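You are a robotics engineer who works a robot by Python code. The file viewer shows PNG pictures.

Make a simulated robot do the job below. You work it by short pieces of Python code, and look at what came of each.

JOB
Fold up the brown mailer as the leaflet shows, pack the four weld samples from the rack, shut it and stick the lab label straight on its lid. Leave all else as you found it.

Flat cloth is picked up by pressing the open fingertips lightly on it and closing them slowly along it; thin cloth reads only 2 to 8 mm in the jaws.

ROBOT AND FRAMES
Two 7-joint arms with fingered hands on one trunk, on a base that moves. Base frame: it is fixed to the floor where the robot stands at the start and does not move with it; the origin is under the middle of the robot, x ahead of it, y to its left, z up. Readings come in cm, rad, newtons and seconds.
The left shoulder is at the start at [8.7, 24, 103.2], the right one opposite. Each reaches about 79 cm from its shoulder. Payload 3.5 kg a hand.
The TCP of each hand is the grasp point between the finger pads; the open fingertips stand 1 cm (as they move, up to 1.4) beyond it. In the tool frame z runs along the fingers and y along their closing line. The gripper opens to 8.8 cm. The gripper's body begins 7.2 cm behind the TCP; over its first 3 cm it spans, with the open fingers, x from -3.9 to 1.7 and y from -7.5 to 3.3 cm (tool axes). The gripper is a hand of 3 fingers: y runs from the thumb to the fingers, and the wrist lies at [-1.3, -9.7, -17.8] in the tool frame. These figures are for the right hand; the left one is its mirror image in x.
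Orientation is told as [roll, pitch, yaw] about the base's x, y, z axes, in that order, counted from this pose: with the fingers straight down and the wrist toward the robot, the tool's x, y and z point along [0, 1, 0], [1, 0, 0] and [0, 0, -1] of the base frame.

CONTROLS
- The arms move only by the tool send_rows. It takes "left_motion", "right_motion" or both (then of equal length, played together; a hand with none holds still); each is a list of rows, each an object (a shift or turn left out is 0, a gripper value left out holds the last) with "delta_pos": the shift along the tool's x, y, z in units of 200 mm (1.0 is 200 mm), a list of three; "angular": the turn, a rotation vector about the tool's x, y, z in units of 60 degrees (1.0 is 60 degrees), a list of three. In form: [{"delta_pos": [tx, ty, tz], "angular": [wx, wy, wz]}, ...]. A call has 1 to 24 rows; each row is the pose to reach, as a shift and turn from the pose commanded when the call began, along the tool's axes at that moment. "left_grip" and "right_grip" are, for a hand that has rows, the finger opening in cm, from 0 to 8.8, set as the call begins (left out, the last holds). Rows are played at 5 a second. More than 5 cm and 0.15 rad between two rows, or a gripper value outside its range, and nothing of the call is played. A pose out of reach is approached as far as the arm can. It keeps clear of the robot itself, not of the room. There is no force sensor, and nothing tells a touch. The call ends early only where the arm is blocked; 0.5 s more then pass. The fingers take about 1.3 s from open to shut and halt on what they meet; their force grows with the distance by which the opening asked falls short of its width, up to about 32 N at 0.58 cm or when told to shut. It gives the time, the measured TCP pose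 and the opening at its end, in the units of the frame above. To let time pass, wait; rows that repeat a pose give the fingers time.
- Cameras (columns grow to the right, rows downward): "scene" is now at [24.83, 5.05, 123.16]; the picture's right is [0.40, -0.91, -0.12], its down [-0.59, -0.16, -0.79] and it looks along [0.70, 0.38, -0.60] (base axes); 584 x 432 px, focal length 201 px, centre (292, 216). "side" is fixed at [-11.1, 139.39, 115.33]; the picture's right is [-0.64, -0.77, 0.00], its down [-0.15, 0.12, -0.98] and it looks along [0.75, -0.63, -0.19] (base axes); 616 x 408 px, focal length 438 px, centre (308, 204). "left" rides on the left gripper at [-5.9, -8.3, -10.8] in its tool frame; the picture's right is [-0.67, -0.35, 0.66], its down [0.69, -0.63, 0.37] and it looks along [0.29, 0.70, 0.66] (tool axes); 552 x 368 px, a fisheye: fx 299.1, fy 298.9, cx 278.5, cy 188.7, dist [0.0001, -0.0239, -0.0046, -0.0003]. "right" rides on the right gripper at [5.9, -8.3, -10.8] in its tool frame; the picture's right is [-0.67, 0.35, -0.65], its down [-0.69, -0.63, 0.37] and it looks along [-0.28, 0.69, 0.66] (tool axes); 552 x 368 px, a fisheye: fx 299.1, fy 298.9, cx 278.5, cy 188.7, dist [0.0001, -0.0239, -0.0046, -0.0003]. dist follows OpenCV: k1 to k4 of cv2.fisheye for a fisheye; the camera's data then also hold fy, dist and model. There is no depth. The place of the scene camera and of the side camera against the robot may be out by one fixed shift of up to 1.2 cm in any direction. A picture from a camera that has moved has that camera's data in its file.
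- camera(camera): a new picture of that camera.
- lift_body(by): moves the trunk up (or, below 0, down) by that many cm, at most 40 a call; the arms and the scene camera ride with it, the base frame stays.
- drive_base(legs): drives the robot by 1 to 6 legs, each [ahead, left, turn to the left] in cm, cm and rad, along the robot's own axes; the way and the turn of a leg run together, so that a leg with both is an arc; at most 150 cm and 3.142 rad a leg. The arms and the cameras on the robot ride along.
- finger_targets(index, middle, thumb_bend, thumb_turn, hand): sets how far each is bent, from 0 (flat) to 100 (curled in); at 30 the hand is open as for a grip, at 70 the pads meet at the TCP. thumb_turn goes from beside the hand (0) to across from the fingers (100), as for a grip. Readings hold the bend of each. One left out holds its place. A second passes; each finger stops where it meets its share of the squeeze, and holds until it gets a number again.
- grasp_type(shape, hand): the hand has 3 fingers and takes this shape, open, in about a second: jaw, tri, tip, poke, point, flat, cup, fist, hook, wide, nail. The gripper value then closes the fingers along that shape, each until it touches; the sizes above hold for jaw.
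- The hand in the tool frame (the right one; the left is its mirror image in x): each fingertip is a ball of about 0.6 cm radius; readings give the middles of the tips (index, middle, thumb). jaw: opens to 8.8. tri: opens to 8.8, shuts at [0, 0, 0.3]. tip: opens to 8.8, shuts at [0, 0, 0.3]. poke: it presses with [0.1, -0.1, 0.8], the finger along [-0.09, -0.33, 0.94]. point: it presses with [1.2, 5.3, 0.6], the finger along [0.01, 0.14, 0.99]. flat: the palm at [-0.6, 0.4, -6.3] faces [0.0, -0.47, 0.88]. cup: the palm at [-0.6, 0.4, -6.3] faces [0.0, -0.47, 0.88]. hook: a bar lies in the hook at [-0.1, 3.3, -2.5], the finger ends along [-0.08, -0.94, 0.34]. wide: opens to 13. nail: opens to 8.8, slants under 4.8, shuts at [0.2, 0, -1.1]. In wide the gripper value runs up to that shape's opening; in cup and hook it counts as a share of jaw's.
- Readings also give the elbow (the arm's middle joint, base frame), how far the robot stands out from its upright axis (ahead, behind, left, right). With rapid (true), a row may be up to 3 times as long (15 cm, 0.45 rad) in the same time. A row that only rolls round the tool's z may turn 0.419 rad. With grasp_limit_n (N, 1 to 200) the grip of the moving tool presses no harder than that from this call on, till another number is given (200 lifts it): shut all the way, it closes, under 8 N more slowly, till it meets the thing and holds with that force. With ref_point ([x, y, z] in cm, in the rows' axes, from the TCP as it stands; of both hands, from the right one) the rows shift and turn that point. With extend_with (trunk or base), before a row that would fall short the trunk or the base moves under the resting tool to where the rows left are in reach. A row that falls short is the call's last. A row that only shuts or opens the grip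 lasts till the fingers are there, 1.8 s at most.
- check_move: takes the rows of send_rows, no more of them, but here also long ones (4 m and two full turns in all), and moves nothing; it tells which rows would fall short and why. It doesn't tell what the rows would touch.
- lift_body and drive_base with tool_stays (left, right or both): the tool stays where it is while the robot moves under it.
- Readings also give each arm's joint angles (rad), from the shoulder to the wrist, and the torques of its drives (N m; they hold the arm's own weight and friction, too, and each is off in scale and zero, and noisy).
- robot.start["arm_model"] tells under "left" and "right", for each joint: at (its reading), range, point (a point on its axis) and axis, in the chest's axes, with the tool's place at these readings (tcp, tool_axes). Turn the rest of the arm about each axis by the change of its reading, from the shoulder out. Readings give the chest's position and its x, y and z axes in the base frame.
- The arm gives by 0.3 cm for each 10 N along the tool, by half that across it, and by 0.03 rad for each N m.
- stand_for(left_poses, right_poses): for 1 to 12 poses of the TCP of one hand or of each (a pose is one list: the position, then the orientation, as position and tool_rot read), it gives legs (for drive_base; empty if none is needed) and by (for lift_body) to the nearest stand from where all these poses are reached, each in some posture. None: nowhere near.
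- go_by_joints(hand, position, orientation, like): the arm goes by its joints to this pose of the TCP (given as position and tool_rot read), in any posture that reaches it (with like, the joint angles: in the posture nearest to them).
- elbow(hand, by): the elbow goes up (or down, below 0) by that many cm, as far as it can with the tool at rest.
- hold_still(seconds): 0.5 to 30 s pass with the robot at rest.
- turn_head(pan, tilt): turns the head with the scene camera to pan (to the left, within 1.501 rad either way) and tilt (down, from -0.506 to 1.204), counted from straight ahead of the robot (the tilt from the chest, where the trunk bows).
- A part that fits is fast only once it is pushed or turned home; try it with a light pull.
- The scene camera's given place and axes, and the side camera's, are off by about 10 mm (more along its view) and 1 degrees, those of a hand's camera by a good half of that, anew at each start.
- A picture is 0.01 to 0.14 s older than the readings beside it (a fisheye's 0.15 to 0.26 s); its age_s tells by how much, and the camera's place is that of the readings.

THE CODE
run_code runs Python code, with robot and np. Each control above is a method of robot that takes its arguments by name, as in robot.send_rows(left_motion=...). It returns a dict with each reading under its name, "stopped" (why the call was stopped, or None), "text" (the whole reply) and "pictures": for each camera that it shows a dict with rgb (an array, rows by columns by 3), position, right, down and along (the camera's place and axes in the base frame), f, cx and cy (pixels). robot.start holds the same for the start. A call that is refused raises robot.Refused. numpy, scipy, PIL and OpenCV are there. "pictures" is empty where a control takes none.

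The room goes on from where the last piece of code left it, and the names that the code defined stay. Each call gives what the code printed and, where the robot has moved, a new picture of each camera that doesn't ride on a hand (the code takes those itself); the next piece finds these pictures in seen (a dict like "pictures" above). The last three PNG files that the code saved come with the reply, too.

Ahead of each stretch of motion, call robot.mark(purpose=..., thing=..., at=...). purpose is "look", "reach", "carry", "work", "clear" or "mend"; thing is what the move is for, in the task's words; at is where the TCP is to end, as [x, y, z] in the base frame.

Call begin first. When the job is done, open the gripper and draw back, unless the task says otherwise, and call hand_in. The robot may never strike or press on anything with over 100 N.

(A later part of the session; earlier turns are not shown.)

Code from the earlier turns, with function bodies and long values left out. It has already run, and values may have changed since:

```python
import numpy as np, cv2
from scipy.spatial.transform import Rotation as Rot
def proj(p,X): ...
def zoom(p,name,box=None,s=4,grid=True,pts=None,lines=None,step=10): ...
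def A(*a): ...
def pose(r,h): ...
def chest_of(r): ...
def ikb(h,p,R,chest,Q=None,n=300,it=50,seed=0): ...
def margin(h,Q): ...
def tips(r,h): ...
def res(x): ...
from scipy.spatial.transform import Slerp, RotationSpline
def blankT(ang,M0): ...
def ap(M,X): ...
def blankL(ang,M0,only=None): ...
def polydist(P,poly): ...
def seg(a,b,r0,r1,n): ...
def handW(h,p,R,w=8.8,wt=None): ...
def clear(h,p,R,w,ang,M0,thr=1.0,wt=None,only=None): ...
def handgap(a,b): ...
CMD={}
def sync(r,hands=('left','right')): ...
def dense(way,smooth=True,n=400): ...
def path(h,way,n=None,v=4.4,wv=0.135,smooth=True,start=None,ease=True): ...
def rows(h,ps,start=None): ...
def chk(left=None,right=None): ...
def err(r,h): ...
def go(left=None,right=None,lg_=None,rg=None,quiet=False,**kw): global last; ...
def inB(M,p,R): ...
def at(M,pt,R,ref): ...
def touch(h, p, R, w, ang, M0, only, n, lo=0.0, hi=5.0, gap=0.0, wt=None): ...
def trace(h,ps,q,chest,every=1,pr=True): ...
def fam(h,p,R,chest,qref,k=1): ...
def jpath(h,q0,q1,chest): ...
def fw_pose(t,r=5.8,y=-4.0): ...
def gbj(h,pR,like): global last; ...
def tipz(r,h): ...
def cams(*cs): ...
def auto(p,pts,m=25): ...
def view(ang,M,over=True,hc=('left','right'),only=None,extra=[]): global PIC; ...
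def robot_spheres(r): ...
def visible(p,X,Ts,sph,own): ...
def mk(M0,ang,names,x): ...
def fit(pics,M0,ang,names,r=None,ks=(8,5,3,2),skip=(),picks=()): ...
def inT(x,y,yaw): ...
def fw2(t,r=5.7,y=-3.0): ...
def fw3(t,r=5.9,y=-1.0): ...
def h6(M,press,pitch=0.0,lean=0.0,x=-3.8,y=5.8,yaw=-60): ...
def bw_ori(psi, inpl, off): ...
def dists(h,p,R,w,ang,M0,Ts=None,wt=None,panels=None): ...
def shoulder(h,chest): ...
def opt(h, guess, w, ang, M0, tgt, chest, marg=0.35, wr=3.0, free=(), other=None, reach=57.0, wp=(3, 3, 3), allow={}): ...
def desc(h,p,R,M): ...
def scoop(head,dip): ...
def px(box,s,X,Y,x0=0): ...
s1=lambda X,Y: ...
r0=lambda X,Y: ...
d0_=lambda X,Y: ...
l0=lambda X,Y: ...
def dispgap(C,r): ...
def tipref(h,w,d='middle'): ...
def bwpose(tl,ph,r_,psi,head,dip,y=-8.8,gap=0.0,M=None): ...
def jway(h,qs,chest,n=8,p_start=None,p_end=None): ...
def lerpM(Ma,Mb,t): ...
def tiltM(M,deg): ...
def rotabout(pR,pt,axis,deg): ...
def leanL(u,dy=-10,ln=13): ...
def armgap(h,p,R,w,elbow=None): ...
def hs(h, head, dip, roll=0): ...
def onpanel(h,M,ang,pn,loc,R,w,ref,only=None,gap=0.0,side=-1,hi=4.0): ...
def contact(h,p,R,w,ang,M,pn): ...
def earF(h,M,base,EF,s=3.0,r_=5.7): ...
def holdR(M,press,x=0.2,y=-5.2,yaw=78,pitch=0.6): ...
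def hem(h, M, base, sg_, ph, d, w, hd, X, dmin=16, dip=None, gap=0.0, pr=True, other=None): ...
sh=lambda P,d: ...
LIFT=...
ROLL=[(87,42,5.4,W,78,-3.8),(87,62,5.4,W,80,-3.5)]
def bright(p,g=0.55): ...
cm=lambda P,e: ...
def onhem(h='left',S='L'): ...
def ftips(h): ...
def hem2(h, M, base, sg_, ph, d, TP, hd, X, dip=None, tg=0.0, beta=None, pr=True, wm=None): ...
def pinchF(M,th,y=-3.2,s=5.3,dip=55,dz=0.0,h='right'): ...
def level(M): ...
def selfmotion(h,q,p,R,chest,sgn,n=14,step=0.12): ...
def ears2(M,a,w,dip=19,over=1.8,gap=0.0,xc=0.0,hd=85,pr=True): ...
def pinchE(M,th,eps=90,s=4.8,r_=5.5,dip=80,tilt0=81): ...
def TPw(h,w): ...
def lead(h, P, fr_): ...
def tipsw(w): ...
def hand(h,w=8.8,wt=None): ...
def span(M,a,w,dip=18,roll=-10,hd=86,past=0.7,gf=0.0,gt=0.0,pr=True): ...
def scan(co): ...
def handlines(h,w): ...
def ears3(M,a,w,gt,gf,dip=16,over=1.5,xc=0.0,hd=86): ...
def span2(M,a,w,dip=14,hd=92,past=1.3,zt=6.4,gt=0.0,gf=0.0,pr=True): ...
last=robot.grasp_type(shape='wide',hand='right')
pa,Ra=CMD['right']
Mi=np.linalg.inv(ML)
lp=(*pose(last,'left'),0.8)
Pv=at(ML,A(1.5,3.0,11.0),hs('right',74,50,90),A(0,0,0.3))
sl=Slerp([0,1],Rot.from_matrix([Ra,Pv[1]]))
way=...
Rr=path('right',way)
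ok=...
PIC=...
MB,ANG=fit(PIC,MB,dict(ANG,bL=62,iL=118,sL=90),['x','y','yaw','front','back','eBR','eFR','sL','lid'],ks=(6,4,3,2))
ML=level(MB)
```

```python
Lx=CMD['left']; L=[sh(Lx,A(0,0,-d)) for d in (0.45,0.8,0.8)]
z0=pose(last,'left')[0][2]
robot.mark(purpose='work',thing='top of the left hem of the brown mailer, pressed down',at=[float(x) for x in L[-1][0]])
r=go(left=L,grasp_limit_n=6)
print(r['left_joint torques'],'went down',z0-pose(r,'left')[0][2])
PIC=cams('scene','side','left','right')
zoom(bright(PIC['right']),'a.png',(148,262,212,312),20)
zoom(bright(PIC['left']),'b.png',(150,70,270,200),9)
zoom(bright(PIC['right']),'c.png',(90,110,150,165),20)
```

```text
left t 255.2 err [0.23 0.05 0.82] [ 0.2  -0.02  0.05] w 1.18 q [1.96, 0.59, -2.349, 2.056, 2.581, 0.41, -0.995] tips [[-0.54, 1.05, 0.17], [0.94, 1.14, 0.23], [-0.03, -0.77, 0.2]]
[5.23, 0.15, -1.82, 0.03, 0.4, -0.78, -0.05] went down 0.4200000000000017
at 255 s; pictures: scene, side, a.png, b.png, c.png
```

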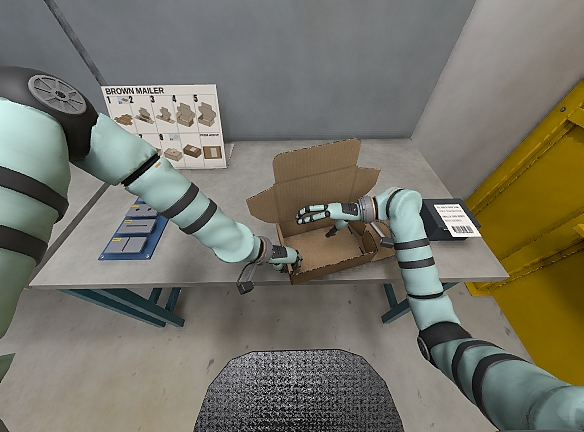

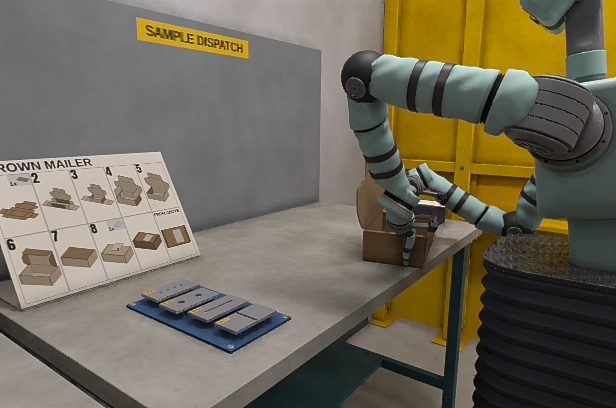

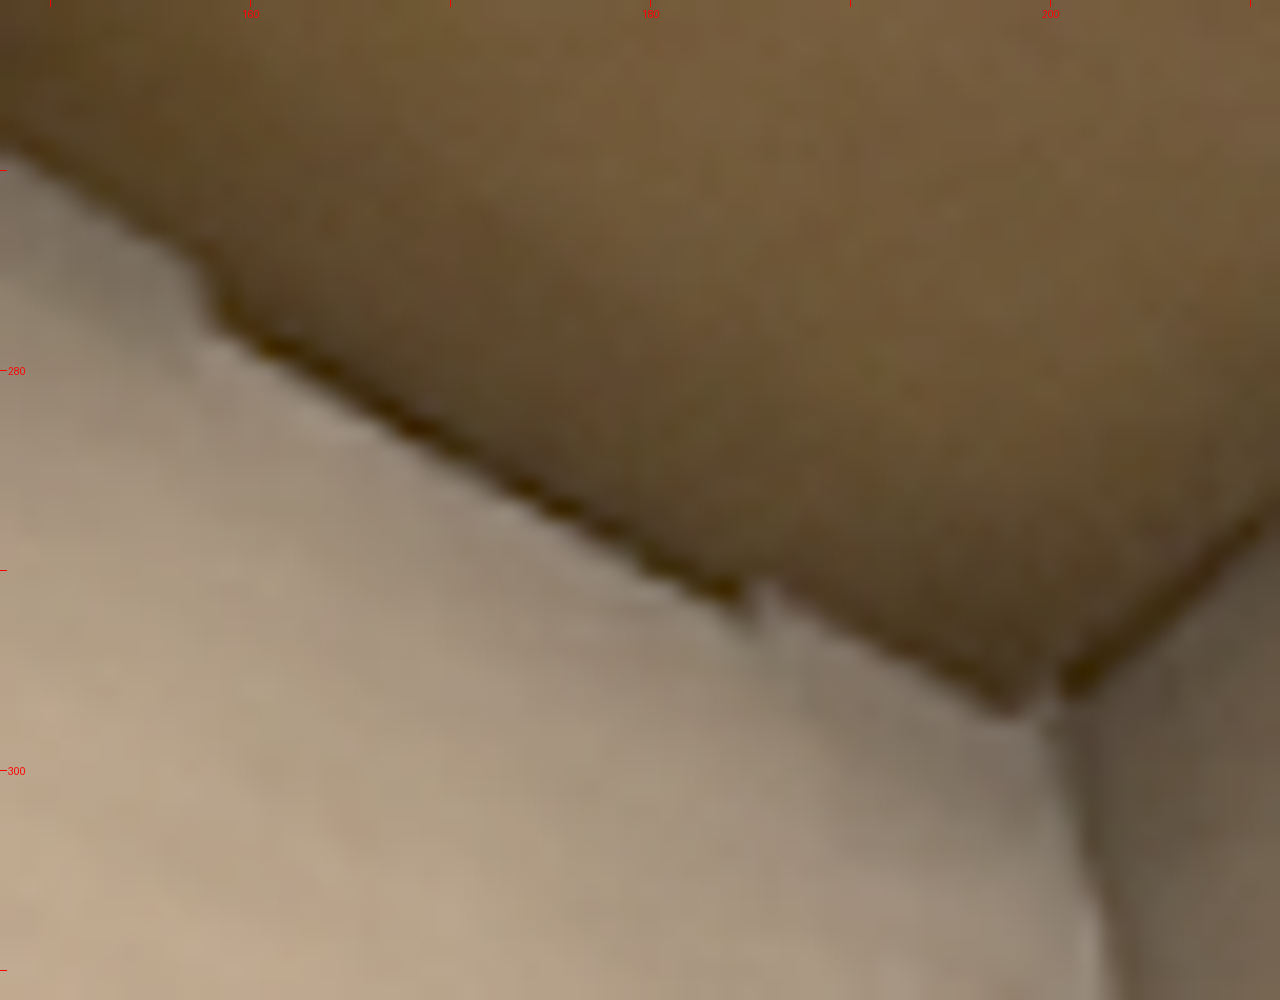

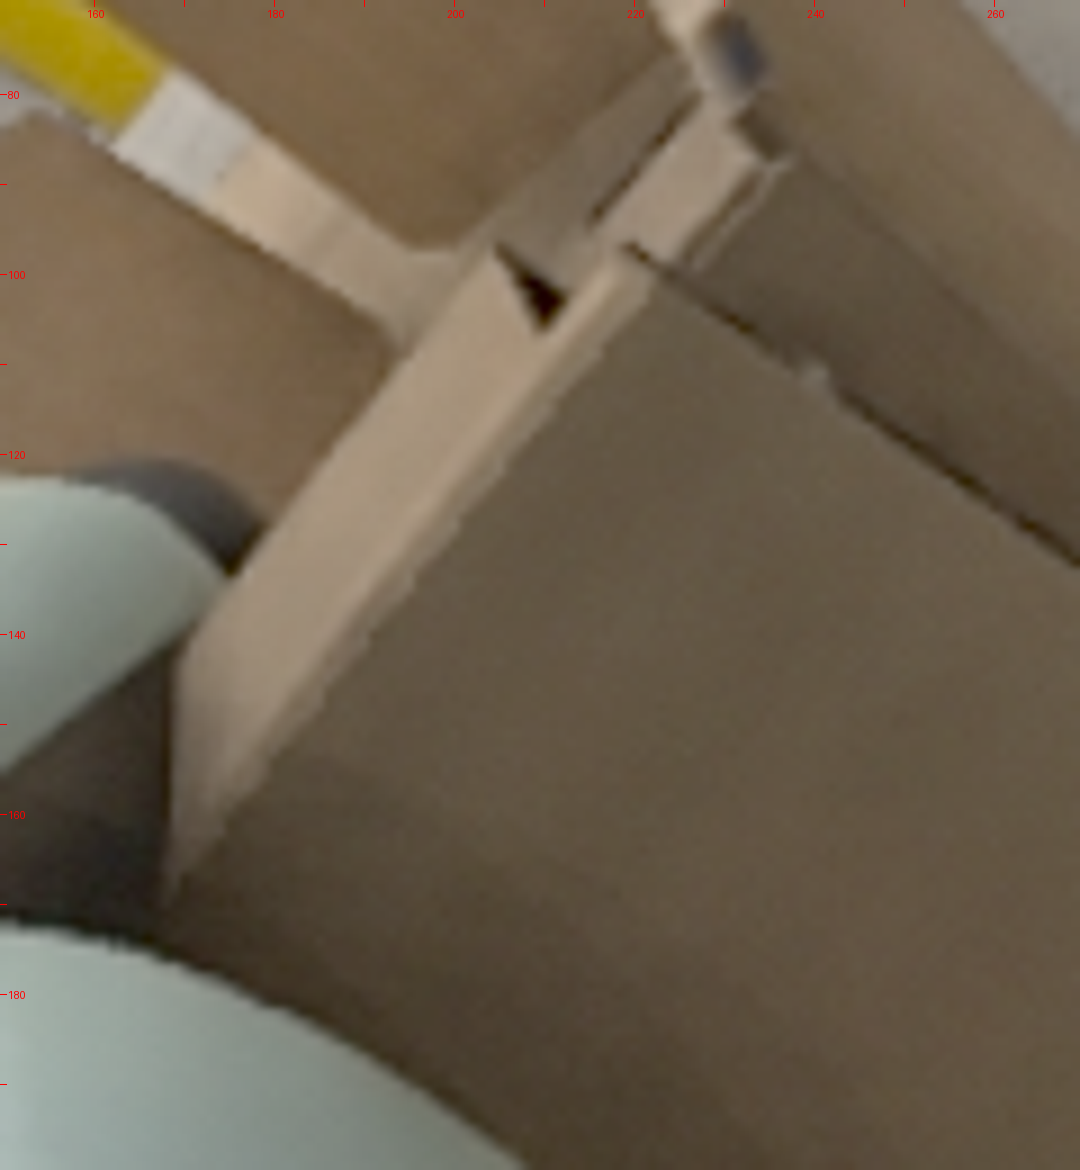

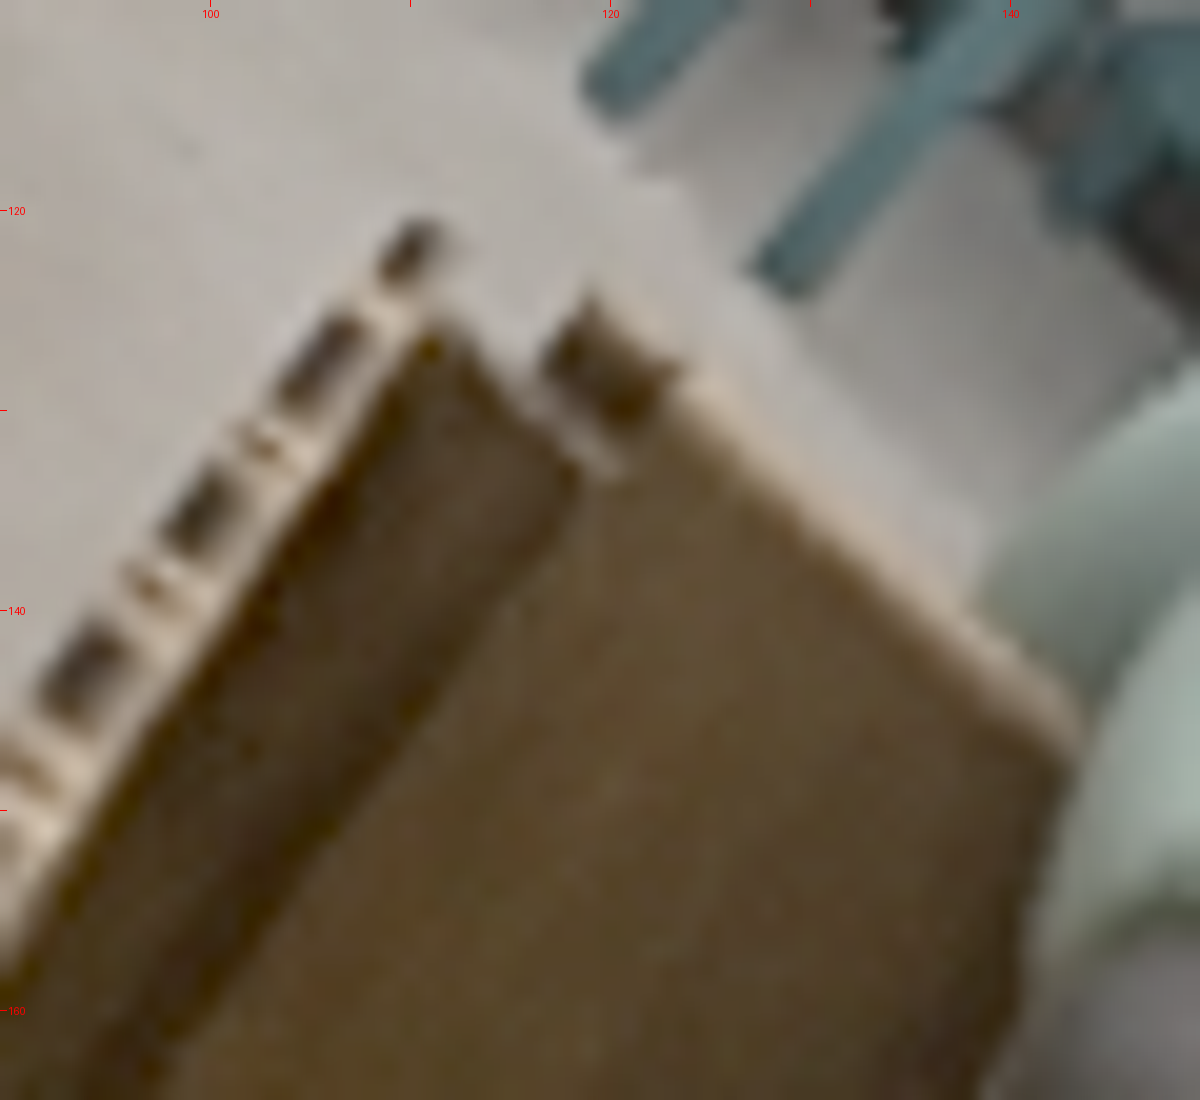

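```python
Lx=CMD['left']; L=[sh(Lx,A(0,0,-d)) for d in (0.3,0.45)]
z0=pose(last,'left')[0][2]
r=go(left=L)
print(r['left_joint torques'],'went down',z0-pose(r,'left')[0][2]); print(r['text'][:200]); print(ap(np.linalg.inv(MB),tips(last,'left')).round(2))
PIC=cams('scene','side','left','right')
zoom(bright(PIC['right']),'a.png',(148,262,212,312),20)
zoom(bright(PIC['left']),'b.png',(150,70,270,200),9)
zoom(bright(PIC['right']),'c.png',(90,110,150,165),20)
```

```text
left t 256.0 err [ 0.11 -0.19  1.24] [ 0.15 -0.05 -0.01] w 1.33 q [1.957, 0.586, -2.347, 2.049, 2.58, 0.408, -0.991] tips [[-0.44, 0.92, 0.18], [0.94, 1.14, 0.23], [0.0, -0.98, 0.06]]
[2.75, -0.9, -3.88, 0.52, 0.64, -1.5, -0.14] went down 0.030000000000001137
clock: 256.0
left_position: [51.21, 52.53, 81.19]
left_tool_rot: [0.002, -0.068, -1.062]
left_gripper_width: 1.33
left_shape: jaw
left_bend: [70.0, 67.0, 65.0, 100.0]
left_fingertips: [[-0.44, 0.92, 0
[[-3.96 10.03  0.92]
 [-2.57  9.84  0.89]
 [-3.57 11.94  0.91]]
at 256 s; pictures: scene, side, a.png, b.png, c.png
```

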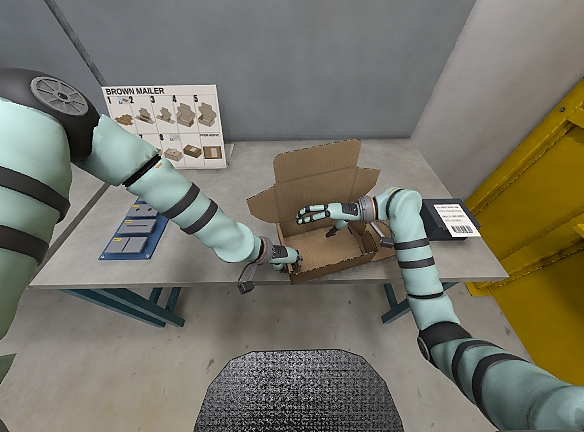

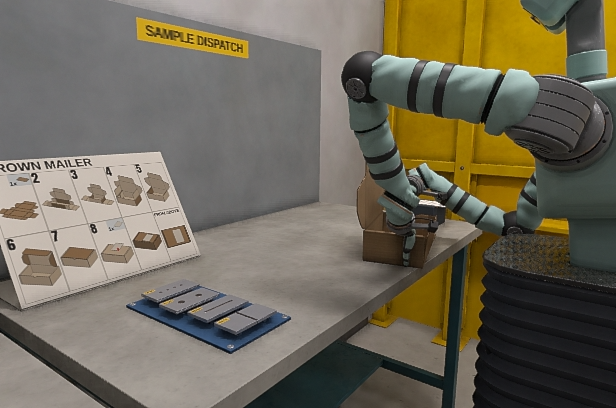

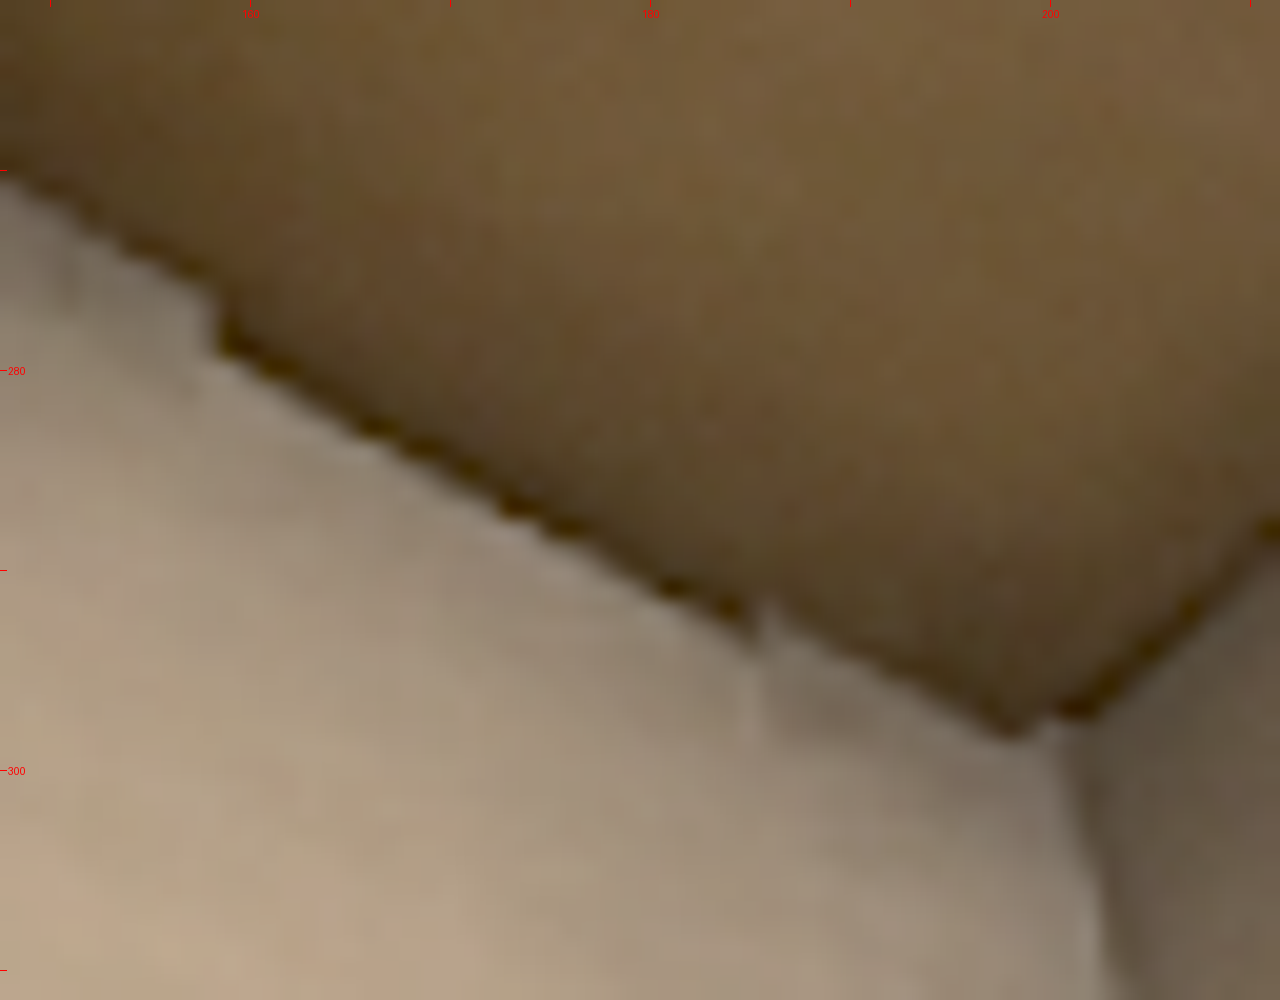

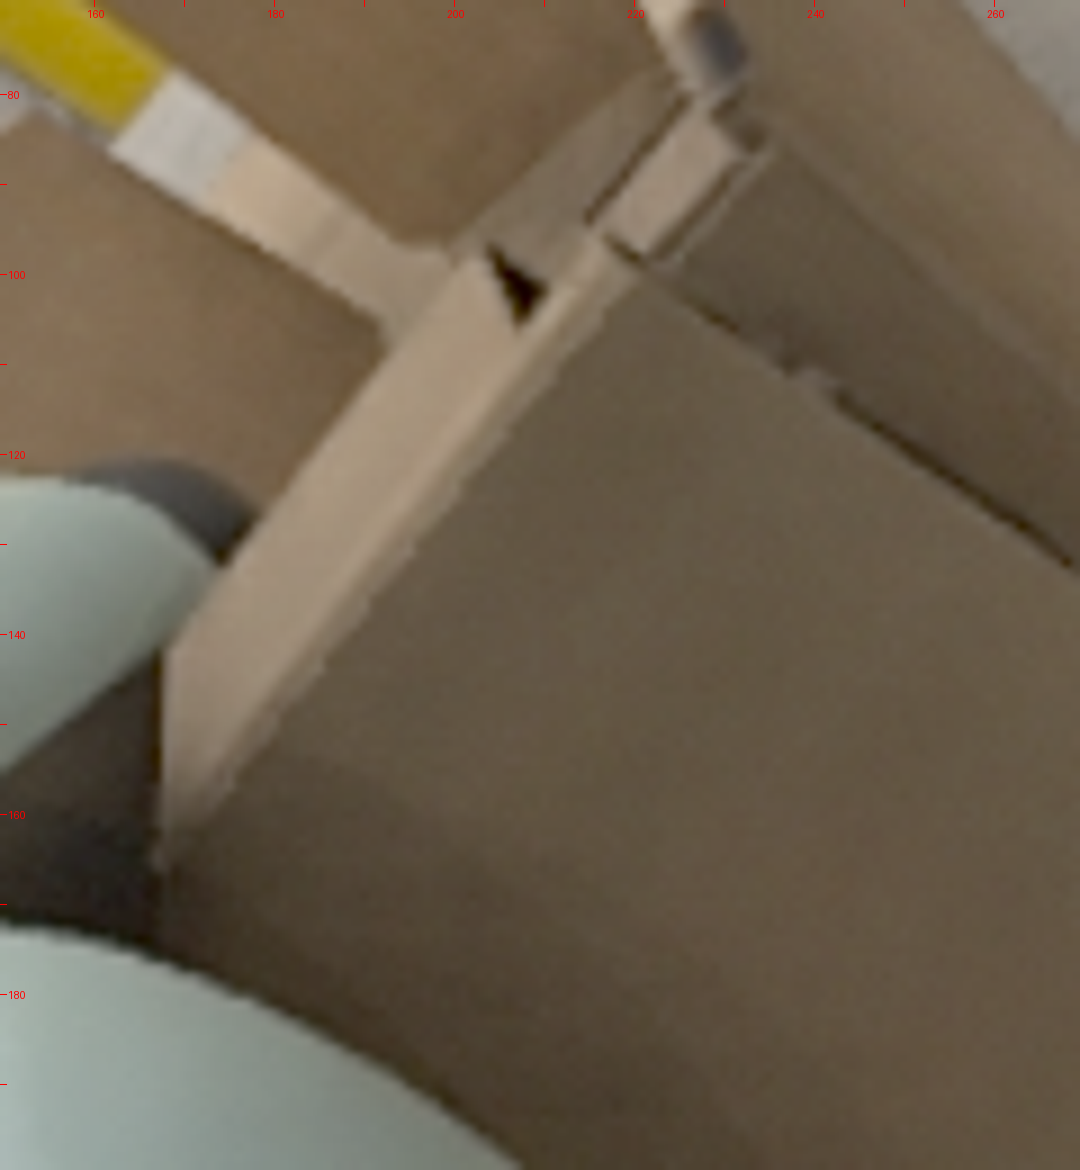

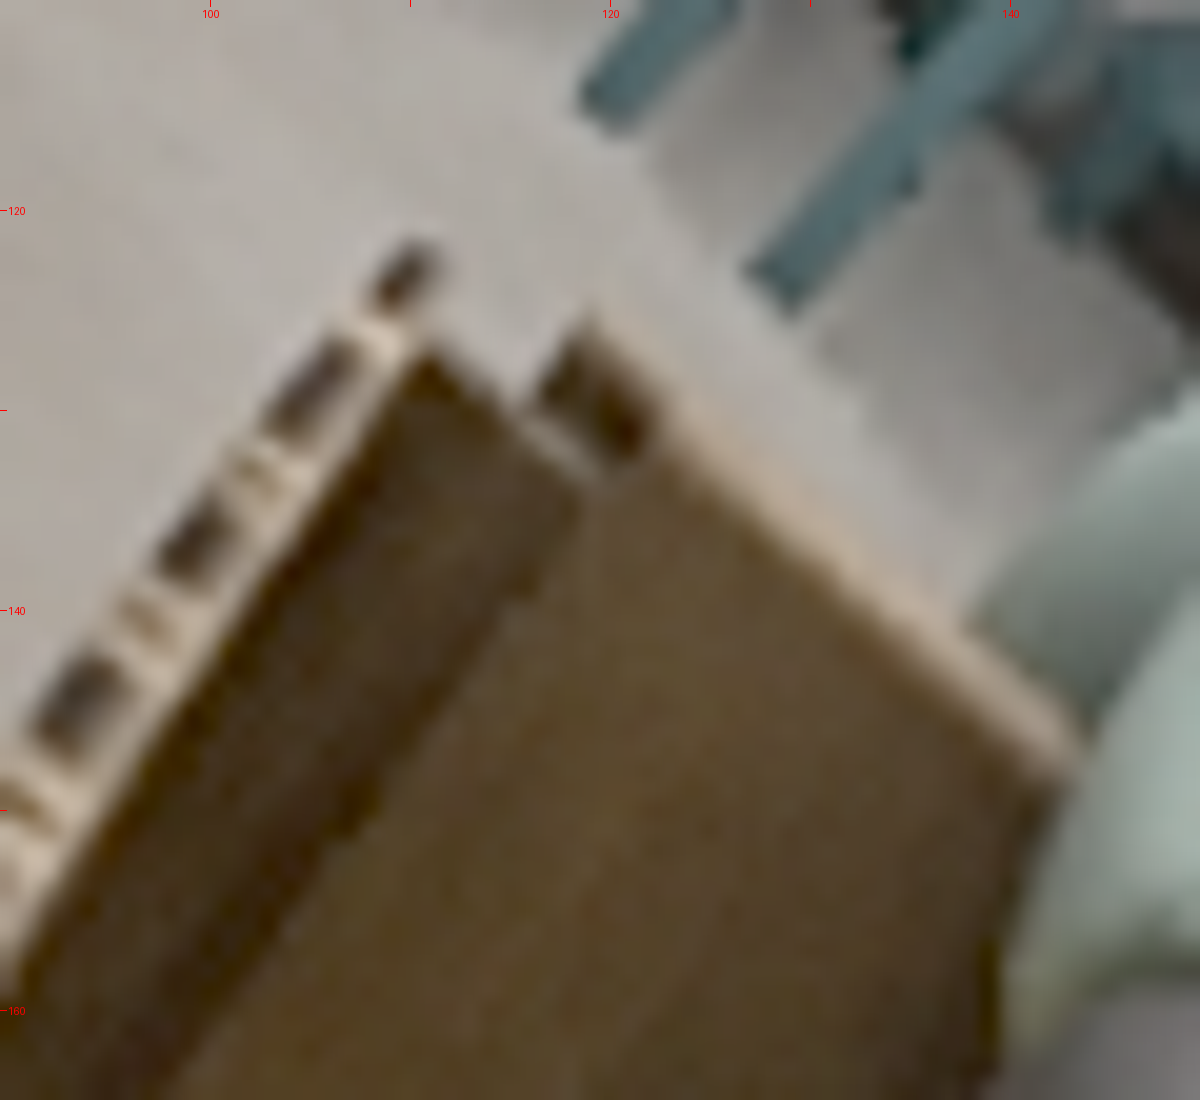

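```python
Lx=CMD['left']; L=[sh(Lx,A(0,0,d)) for d in (1.0,2.0,2.4)]
robot.mark(purpose='work',thing='left hem of the brown mailer, checked for hold',at=[float(x) for x in L[-1][0]])
r=go(left=L,lg_=2.2,grasp_limit_n=12)
print(ap(np.linalg.inv(MB),tips(last,'left')).round(2))
PIC=cams('scene','side','left','right')
zoom(bright(PIC['right']),'a.png',(148,262,212,312),20)
zoom(bright(PIC['left']),'b.png',(90,0,420,368),3.3)
zoom(bright(PIC['right']),'c.png',(30,100,280,330),5)
```

```text
left t 257.1 err [0.19 0.09 0.07] [0.11 0.13 0.04] w 2.04 q [2.0, 0.607, -2.353, 2.086, 2.587, 0.4, -0.977] tips [[-0.51, 1.32, 0.2], [1.0, 1.44, 0.2], [-0.01, -1.43, 0.22]]
[[-3.82  9.83  2.16]
 [-2.31  9.75  2.17]
 [-3.39 12.59  1.95]]
at 257 s; pictures: scene, side, a.png, b.png, c.png
```

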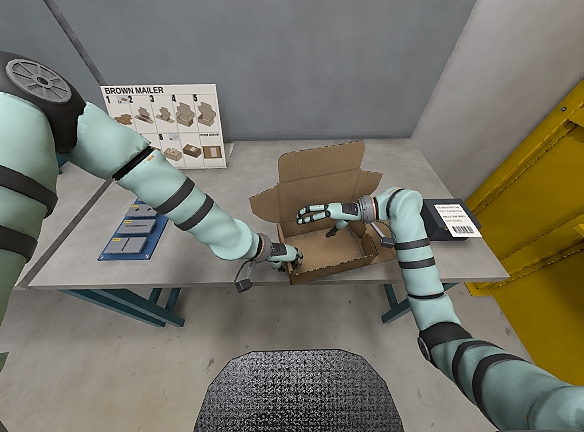

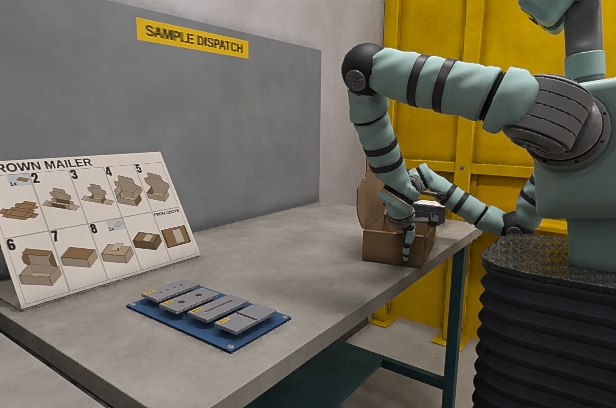

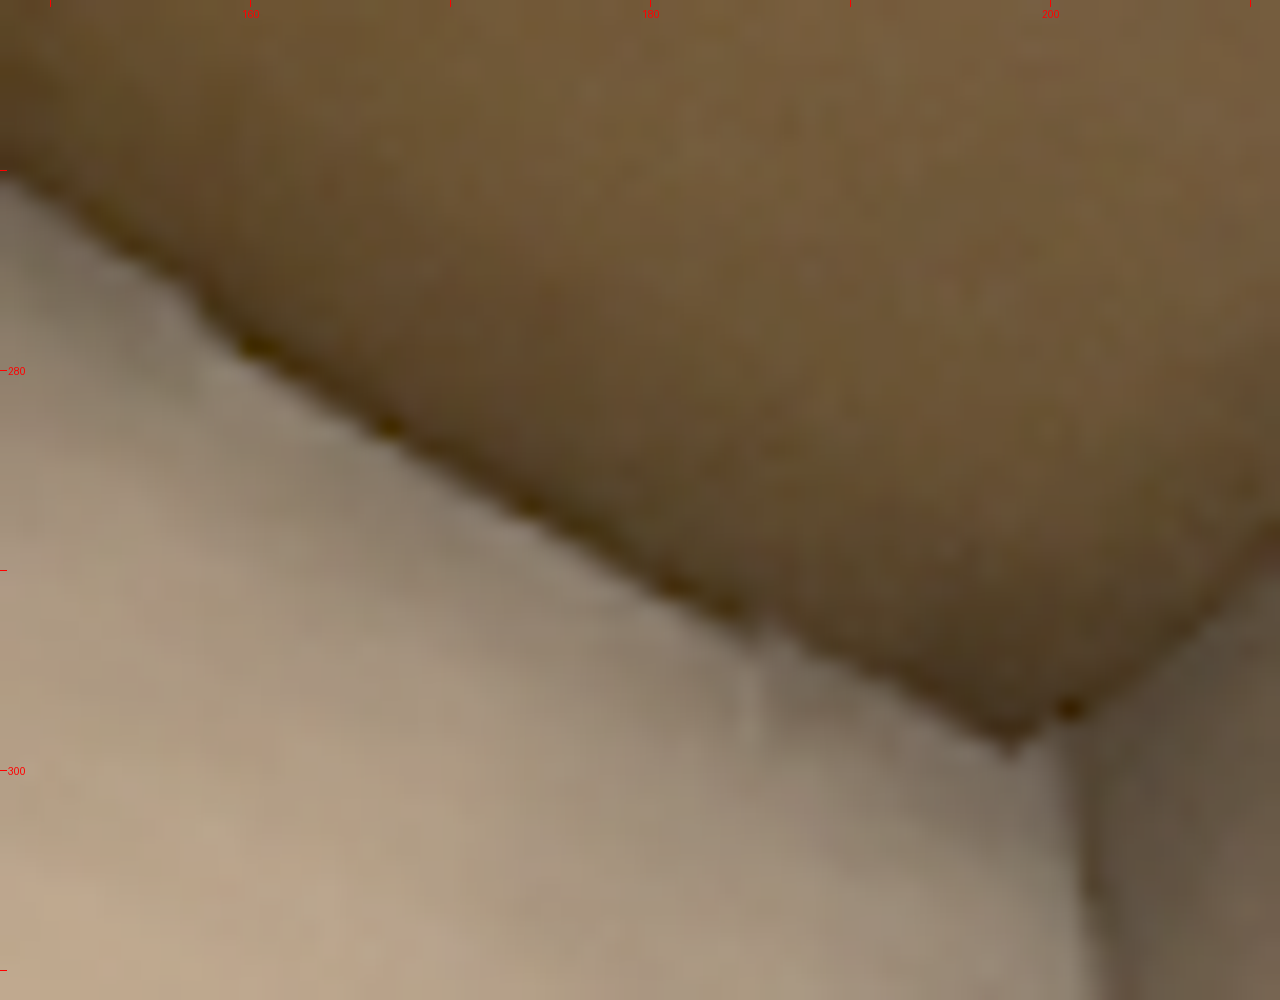

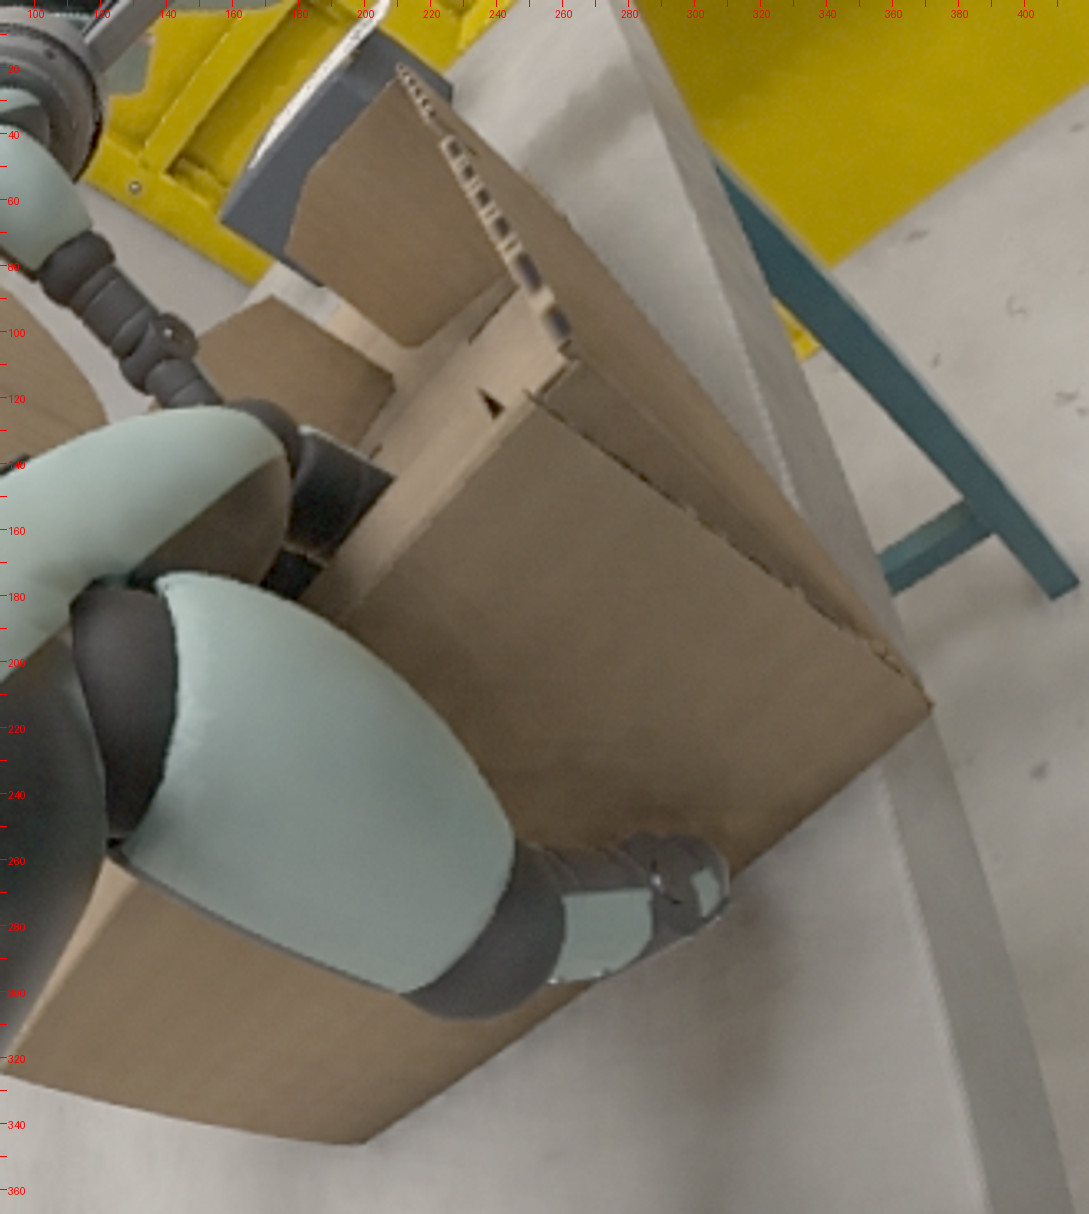

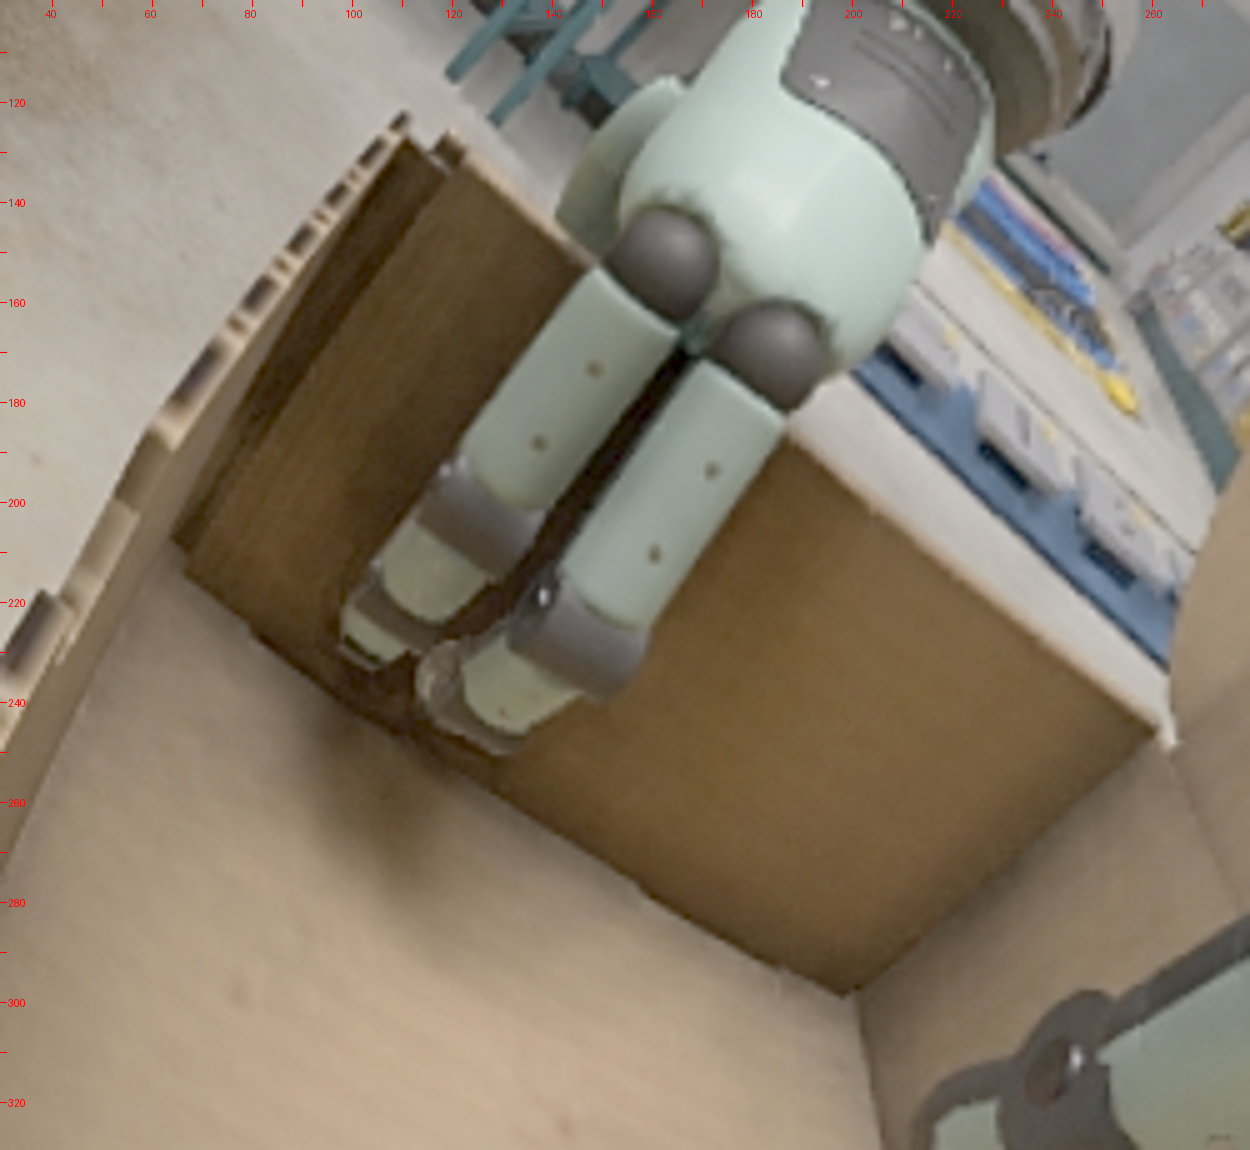

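```python
ANG.update(bL=90,iL=90,sL=90)
MB,ANG=fit(PIC,MB,dict(ANG,back=86),['x','y','yaw','front','back','eBR','eFR','lid'],ks=(6,4,3,2)); ML=level(MB)
CH=chest_of(last)
print([ (j['range']) for j in robot.start['arm_model']['left']['joints']] if 'joints' in robot.start['arm_model']['left'] else robot.start['arm_model']['left'].keys())
print(LIFT); print(ROLL)
print(TPw('right',7.2),TPw('right',5.5),TPw('right',3.3))
def rightplan(M,pr=False):
    base=dict(ANG,eBR=88,eFR=86); TP=TPw('right',7.2); out=[]
    for s_,ph,d,hd,X,dp in [(0,0,5.0,50,-5.9,11),(16,12,5.3,50,-5.9,11),(39,20,5.8,54,-5.5,12),(60,27,6.3,64,-4.8,14),(76,32,6.6,74,-4,18)]:
        out.append(hem2('right',M,base,s_,ph,d,TP,hd,X,dip=dp,pr=pr))
    out.append(hem2('right',M,base,87,34,6.7,TP,80,-3,dip=28,pr=pr))
    for s_,ph,d in [(90,55,6.6),(90,80,6.5),(90,98,6.45)]: out.append(hem2('right',M,base,s_,ph,d,TP,84,-2,tg=0.2,pr=pr))
    out.append(hem2('right',M,base,89,124,6.0,TPw('right',5.5),85,-1.5,tg=0.0,pr=pr))
    out.append(hem2('right',M,base,89,151,5.3,TPw('right',3.3),85,-1.5,tg=0.0,pr=pr))
    out.append(at(M,A(-1.5,-11.1,0.9),hs('right',85,86,90),A(0,0,0.3)))
    return out
for x,y,yaw in [(4.3,3,-3),(4.5,-2,-3),(5.5,0,-8),(4,-4,0)]:
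    M=inT(x,y,yaw); print((x,y,yaw))
    ks=[at(M,A(0,-14.5,5),hs('right',88,40,8),A(0,0,0.3)),at(M,A(0,-7.5,5),hs('right',88,40,8),A(0,0,0.3)),at(M,A(-4,-20,5),hs('right',75,30,40),A(0,0,0.3))]+rightplan(M,pr=(y==3))
    q=np.array(last['right_joint angles']); prev=CMD['right']; res=[]
    for k in ks:
        q=trace('right',path('right',[k],start=prev,ease=False),q,CH,pr=False)[-1]; prev=k; res.append(round(float(margin('right',q)),2))
    print(res,q.round(2)); c=chk(right=ks)
```

```text
in T [ 8.5  -4.55  0.1 ] rpy [ 0.    0.   13.24] {'front': 85.4, 'back': 89.4, 'eBR': 74.3, 'eFR': 81.6, 'eBL': 89.0, 'eFL': 89.0, 'lid': -0.1, 'sL': 90.0, 'bL': 90.0, 'iL': 90.0} med 0.54
dict_keys(['at', 'range', 'point', 'axis', 'slides', 'tcp', 'tool_axes'])
[(0, 0, 4.4, 50, -5.9, 11, 0.5), (16, 12, 4.8, 50, -5.8, 15, 0), (39, 20, 5.2, 54, -5.6, 19, 0), (60, 27, 5.4, 64, -5.2, 20, 0), (76, 32, 5.4, 74, -4.4, 21, 0)]
[(87, 42, 5.4, 6.2, 78, -3.8), (87, 62, 5.4, 6.2, 80, -3.5)]
[array([0.5 , 4.13, 0.22]), array([-0.87,  4.19,  0.3 ]), array([ 0.  , -4.24,  0.15])] [array([0.5 , 3.3 , 0.27]), array([-0.87,  3.34,  0.3 ]), array([ 0.  , -3.41,  0.19])] [array([0.5 , 2.22, 0.3 ]), array([-0.87,  2.25,  0.3 ]), array([ 0.  , -2.32,  0.23])]
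(4.3, 3, -3)
(0, 0, 5.0) dip 11 thumb gap 8.25 at 14.8 tcp [ -6.72 -25.74  -4.76] {'iR': (-0.79, 'middle')}
(16, 12, 5.3) dip 11 thumb gap 7.22 at 12.9 tcp [ -6.72 -25.47   0.13] {'iR': (0.05, 'index')}
(39, 20, 5.8) dip 12 thumb gap 5.40 at 10.4 tcp [ -6.31 -22.69   5.96] {'iR': (0.04, 'index')}
(60, 27, 6.3) dip 14 thumb gap 2.81 at 8.6 tcp [ -5.52 -17.92   9.82] {'iR': (0.03, 'index')}
(76, 32, 6.6) dip 18 thumb gap 0.74 at 7.6 tcp [ -4.6  -13.5   11.07] {'iR': (0.02, 'index')}
(87, 34, 6.7) dip 28 thumb gap 0.33 at 7.5 tcp [ -3.56 -10.99  11.2 ] {'sR': (0.3, 'thumb'), 'iR': (0.02, 'index')}
(90, 55, 6.6) dip 48 thumb gap 0.22 at 7.3 tcp [-2.52 -9.31 10.32] {'eFR': (0.16, 'thumb'), 'sR': (0.18, 'thumb'), 'bR': (0.37, 'thumb'), 'iR': (0.01, 'index')}
(90, 80, 6.5) dip 65 thumb gap 0.21 at 6.9 tcp [-2.59 -8.55  8.81] {'eFR': (0.16, 'thumb'), 'sR': (0.16, 'thumb'), 'bR': (0.4, 'thumb'), 'iR': (0.01, 'middle')}
(90, 98, 6.45) dip 70 thumb gap 0.21 at 5.5 tcp [-2.6  -8.39  7.09] {'eFR': (0.16, 'thumb'), 'sR': (0.15, 'thumb'), 'iR': (0.0, 'middle')}
(89, 124, 6.0) dip 83 thumb gap 0.00 at 4.9 tcp [-1.97 -8.84  5.52] {'eFR': (0.0, 'thumb'), 'sR': (-0.04, 'thumb'), 'bR': (0.07, 'thumb'), 'iR': (0.0, 'middle')}
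(89, 151, 5.3) dip 88 thumb gap -0.02 at 3.9 tcp [-1.88 -9.84  4.17] {'eFR': (-0.03, 'thumb'), 'sR': (-0.05, 'thumb'), 'bR': (0.27, 'thumb'), 'iR': (0.01, 'middle')}
[0.26, 0.25, 0.41, 0.03, 0.05, 0.15, 0.26, 0.35, 0.49, 0.41, 0.33, 0.33, 0.36, 0.37, 0.44] [ 0.46  0.79 -0.54  2.08  1.64 -1.41 -0.17]
every row is in reach
right fingertips at the last pose, as now bent (base frame): [[52.8, 44.6, 81.4], [54.2, 44.9, 81.4], [54.3, 34.7, 80.9]]
(4.5, -2, -3)
[0.32, 0.26, 0.5, 0.03, 0.03, 0.06, 0.14, 0.22, 0.36, 0.46, 0.36, 0.36, 0.37, 0.38, 0.46] [ 0.36  0.86 -0.41  2.06  1.76 -1.45 -0.31]
every row is in reach
right fingertips at the last pose, as now bent (base frame): [[54.2, 39.8, 81.5], [55.6, 40.1, 81.4], [55.6, 29.9, 80.9]]
(5.5, 0, -8)
[0.24, 0.23, 0.39, 0.03, 0.04, 0.14, 0.24, 0.34, 0.47, 0.39, 0.31, 0.31, 0.33, 0.35, 0.41] [ 0.38  0.82 -0.45  2.1   1.63 -1.4  -0.16]
every row is in reach
right fingertips at the last pose, as now bent (base frame): [[54.2, 42.0, 81.4], [55.6, 42.2, 81.4], [54.7, 32.0, 80.9]]
(4, -4, 0)
[0.39, 0.3, 0.56, 0.03, 0.03, 0.03, 0.05, 0.12, 0.25, 0.5, 0.41, 0.41, 0.4, 0.41, 0.49] [ 0.35  0.89 -0.37  2.02  1.86 -1.49 -0.41]
every row is in reach
right fingertips at the last pose, as now bent (base frame): [[54.5, 37.7, 81.4], [55.9, 38.1, 81.4], [56.5, 27.9, 80.9]]
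at 257 s; pictures: scene, side
```

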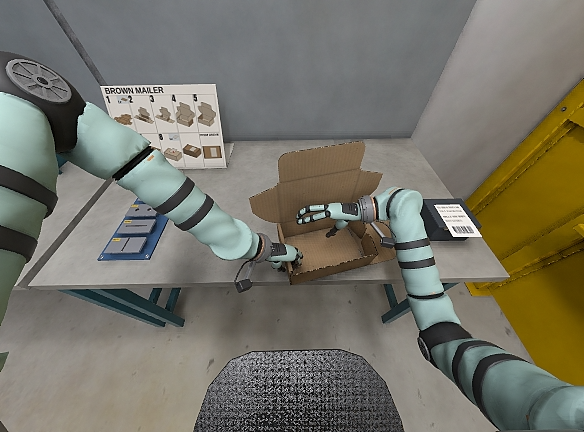

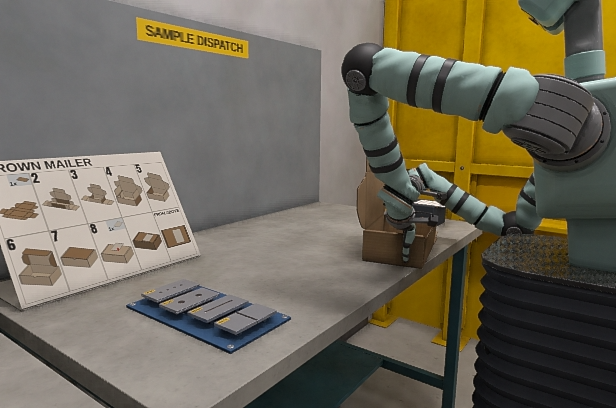

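```python
print(np.array(robot.start['arm_model']['left']['range']).T)
Mi=np.linalg.inv(ML); M2_=inT(4.8,0.5,-5)
ql=np.array(last['left_joint angles'])
for dip in (55,65):
    G=pinchF(ML,86,y=3.0,s=5.3,dip=dip,h='left'); G2=pinchF(M2_,86,y=3.0,s=5.3,dip=dip,h='left')
    pa,Ra=CMD['left']; sl=Slerp([0,1],Rot.from_matrix([Ra,G[1]]))
    print('dip',dip,'turn',np.degrees((Rot.from_matrix(Ra).inv()*Rot.from_matrix(G[1])).magnitude()),desc('left',*G,ML),clear('left',*G,0.2,ANG,MB,2.0))
    way=[(pa+A(0,0,7.2),Ra),(ap(ML,A(-5,9.5,11.5)),sl(0.3).as_matrix()),(ap(ML,A(-7.5,6.5,11)),sl(0.85).as_matrix()),G,G2]
    L=path('left',way); q=trace('left',L,ql,CH,every=4); c=chk(left=way)
    Q,pts=ikb('left',*G,CH,n=300); m=np.array([margin('left',x) for x in Q]); 
    for fl in (True,False):
        k=np.where((Q[:,2]<-1.3)==fl)[0]
        if len(k): j=k[m[k].argmax()]; print(fl,Q[j].round(2),m[j].round(2))
```

```text
[[-1.15 -0.4  -2.57  0.03 -2.86 -2.86 -3.  ]
 [ 2.97  2.57  2.57  2.51  2.86  2.86  3.  ]]
dip 55 turn 90.65544030136867 ('head -84 dip 55 y', array([1.  , 0.  , 0.07]), 'wr', array([-13.,   5.,  19.])) {'front': (0.04, 'thumb')}
    0 e 0.0 0.00 [ 2.09  0.6  -2.4   2.11  2.45  0.39 -0.78] m 0.17 elb [ 0. 30. 47.] wr [ 1. 16. 22.]
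    4 e 0.0 0.00 [ 2.34  0.58 -2.47  2.3   2.53  0.67 -0.49] m 0.10 elb [-3. 27. 54.] wr [-3. 16. 27.]
    8 e 0.0 0.00 [ 2.24  0.52 -2.33  2.41  2.8   1.14 -0.5 ] m 0.06 elb [-1. 26. 51.] wr [-8. 14. 26.]
    12 e 0.0 0.00 [ 1.59  0.52 -1.77  2.37  2.8   1.88 -1.06] m 0.07 elb [ 2. 31. 33.] wr [-13.   8.  23.]
    16 e 0.0 0.00 [ 1.09  0.86 -1.58  2.46  2.7   1.43 -1.33] m 0.05 elb [-6. 44. 23.] wr [-12.  16.  19.]
left hand would fall short: row 3, 4, 5 (row 3: the arm would meet the robot's body; short by 1.1 cm and 0.209 rad; another posture of the arm reaches the last pose; with extend_with the robot looks for a place from which the rows are in reach)
left fingertips at the last pose, as now bent (base frame): [[47.8, 50.3, 86.0], [47.8, 51.6, 85.1], [45.1, 50.3, 85.5]]
True [ 1.92  0.22 -2.09  2.21  0.92 -1.73 -2.49] 0.31
False [ 0.12 -0.05 -0.86  2.19  0.05 -1.64  1.67] 0.32
dip 65 turn 88.66698314350361 ('head -81 dip 65 y', array([1.  , 0.  , 0.07]), 'wr', array([-12.,   3.,  21.])) {'front': (0.04, 'thumb')}
    0 e 0.0 0.00 [ 2.09  0.6  -2.4   2.11  2.45  0.39 -0.78] m 0.17 elb [ 0. 30. 47.] wr [ 1. 16. 22.]
    4 e 0.0 0.00 [ 2.4   0.51 -2.49  2.31  2.56  0.68 -0.46] m 0.07 elb [-4. 25. 55.] wr [-3. 15. 28.]
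    8 e 0.3 0.02 [ 2.52  0.22 -2.47  2.39  2.83  1.07 -0.12] m 0.03 elb [-6. 16. 55.] wr [-8. 12. 27.]
    12 e 7.2 0.33 [ 2.94 -0.37 -2.36  2.3   2.83  0.82  1.18] m 0.03 elb [-21.   1.  51.] wr [-13.   6.  24.]
    16 e 0.0 0.00 [ 2.34  0.01 -2.51  2.43  2.83  1.44  0.11] m 0.03 elb [-4. 11. 48.] wr [-13.  14.  21.]
left hand would fall short: row 3, 4, 5 (row 3: the arm would meet the robot's body; short by 2.0 cm and 0.436 rad; another posture of the arm reaches the last pose; with extend_with the robot looks for a place from which the rows are in reach)
left fingertips at the last pose, as now bent (base frame): [[47.8, 50.3, 85.9], [47.8, 51.7, 85.3], [45.1, 50.3, 85.5]]
True [ 2.04  0.16 -2.06  2.16  1.12 -1.62 -2.64] 0.36
False [ 0.31 -0.03 -0.93  2.15  0.21 -2.    1.9 ] 0.37
at 257 s; pictures: scene, side
```

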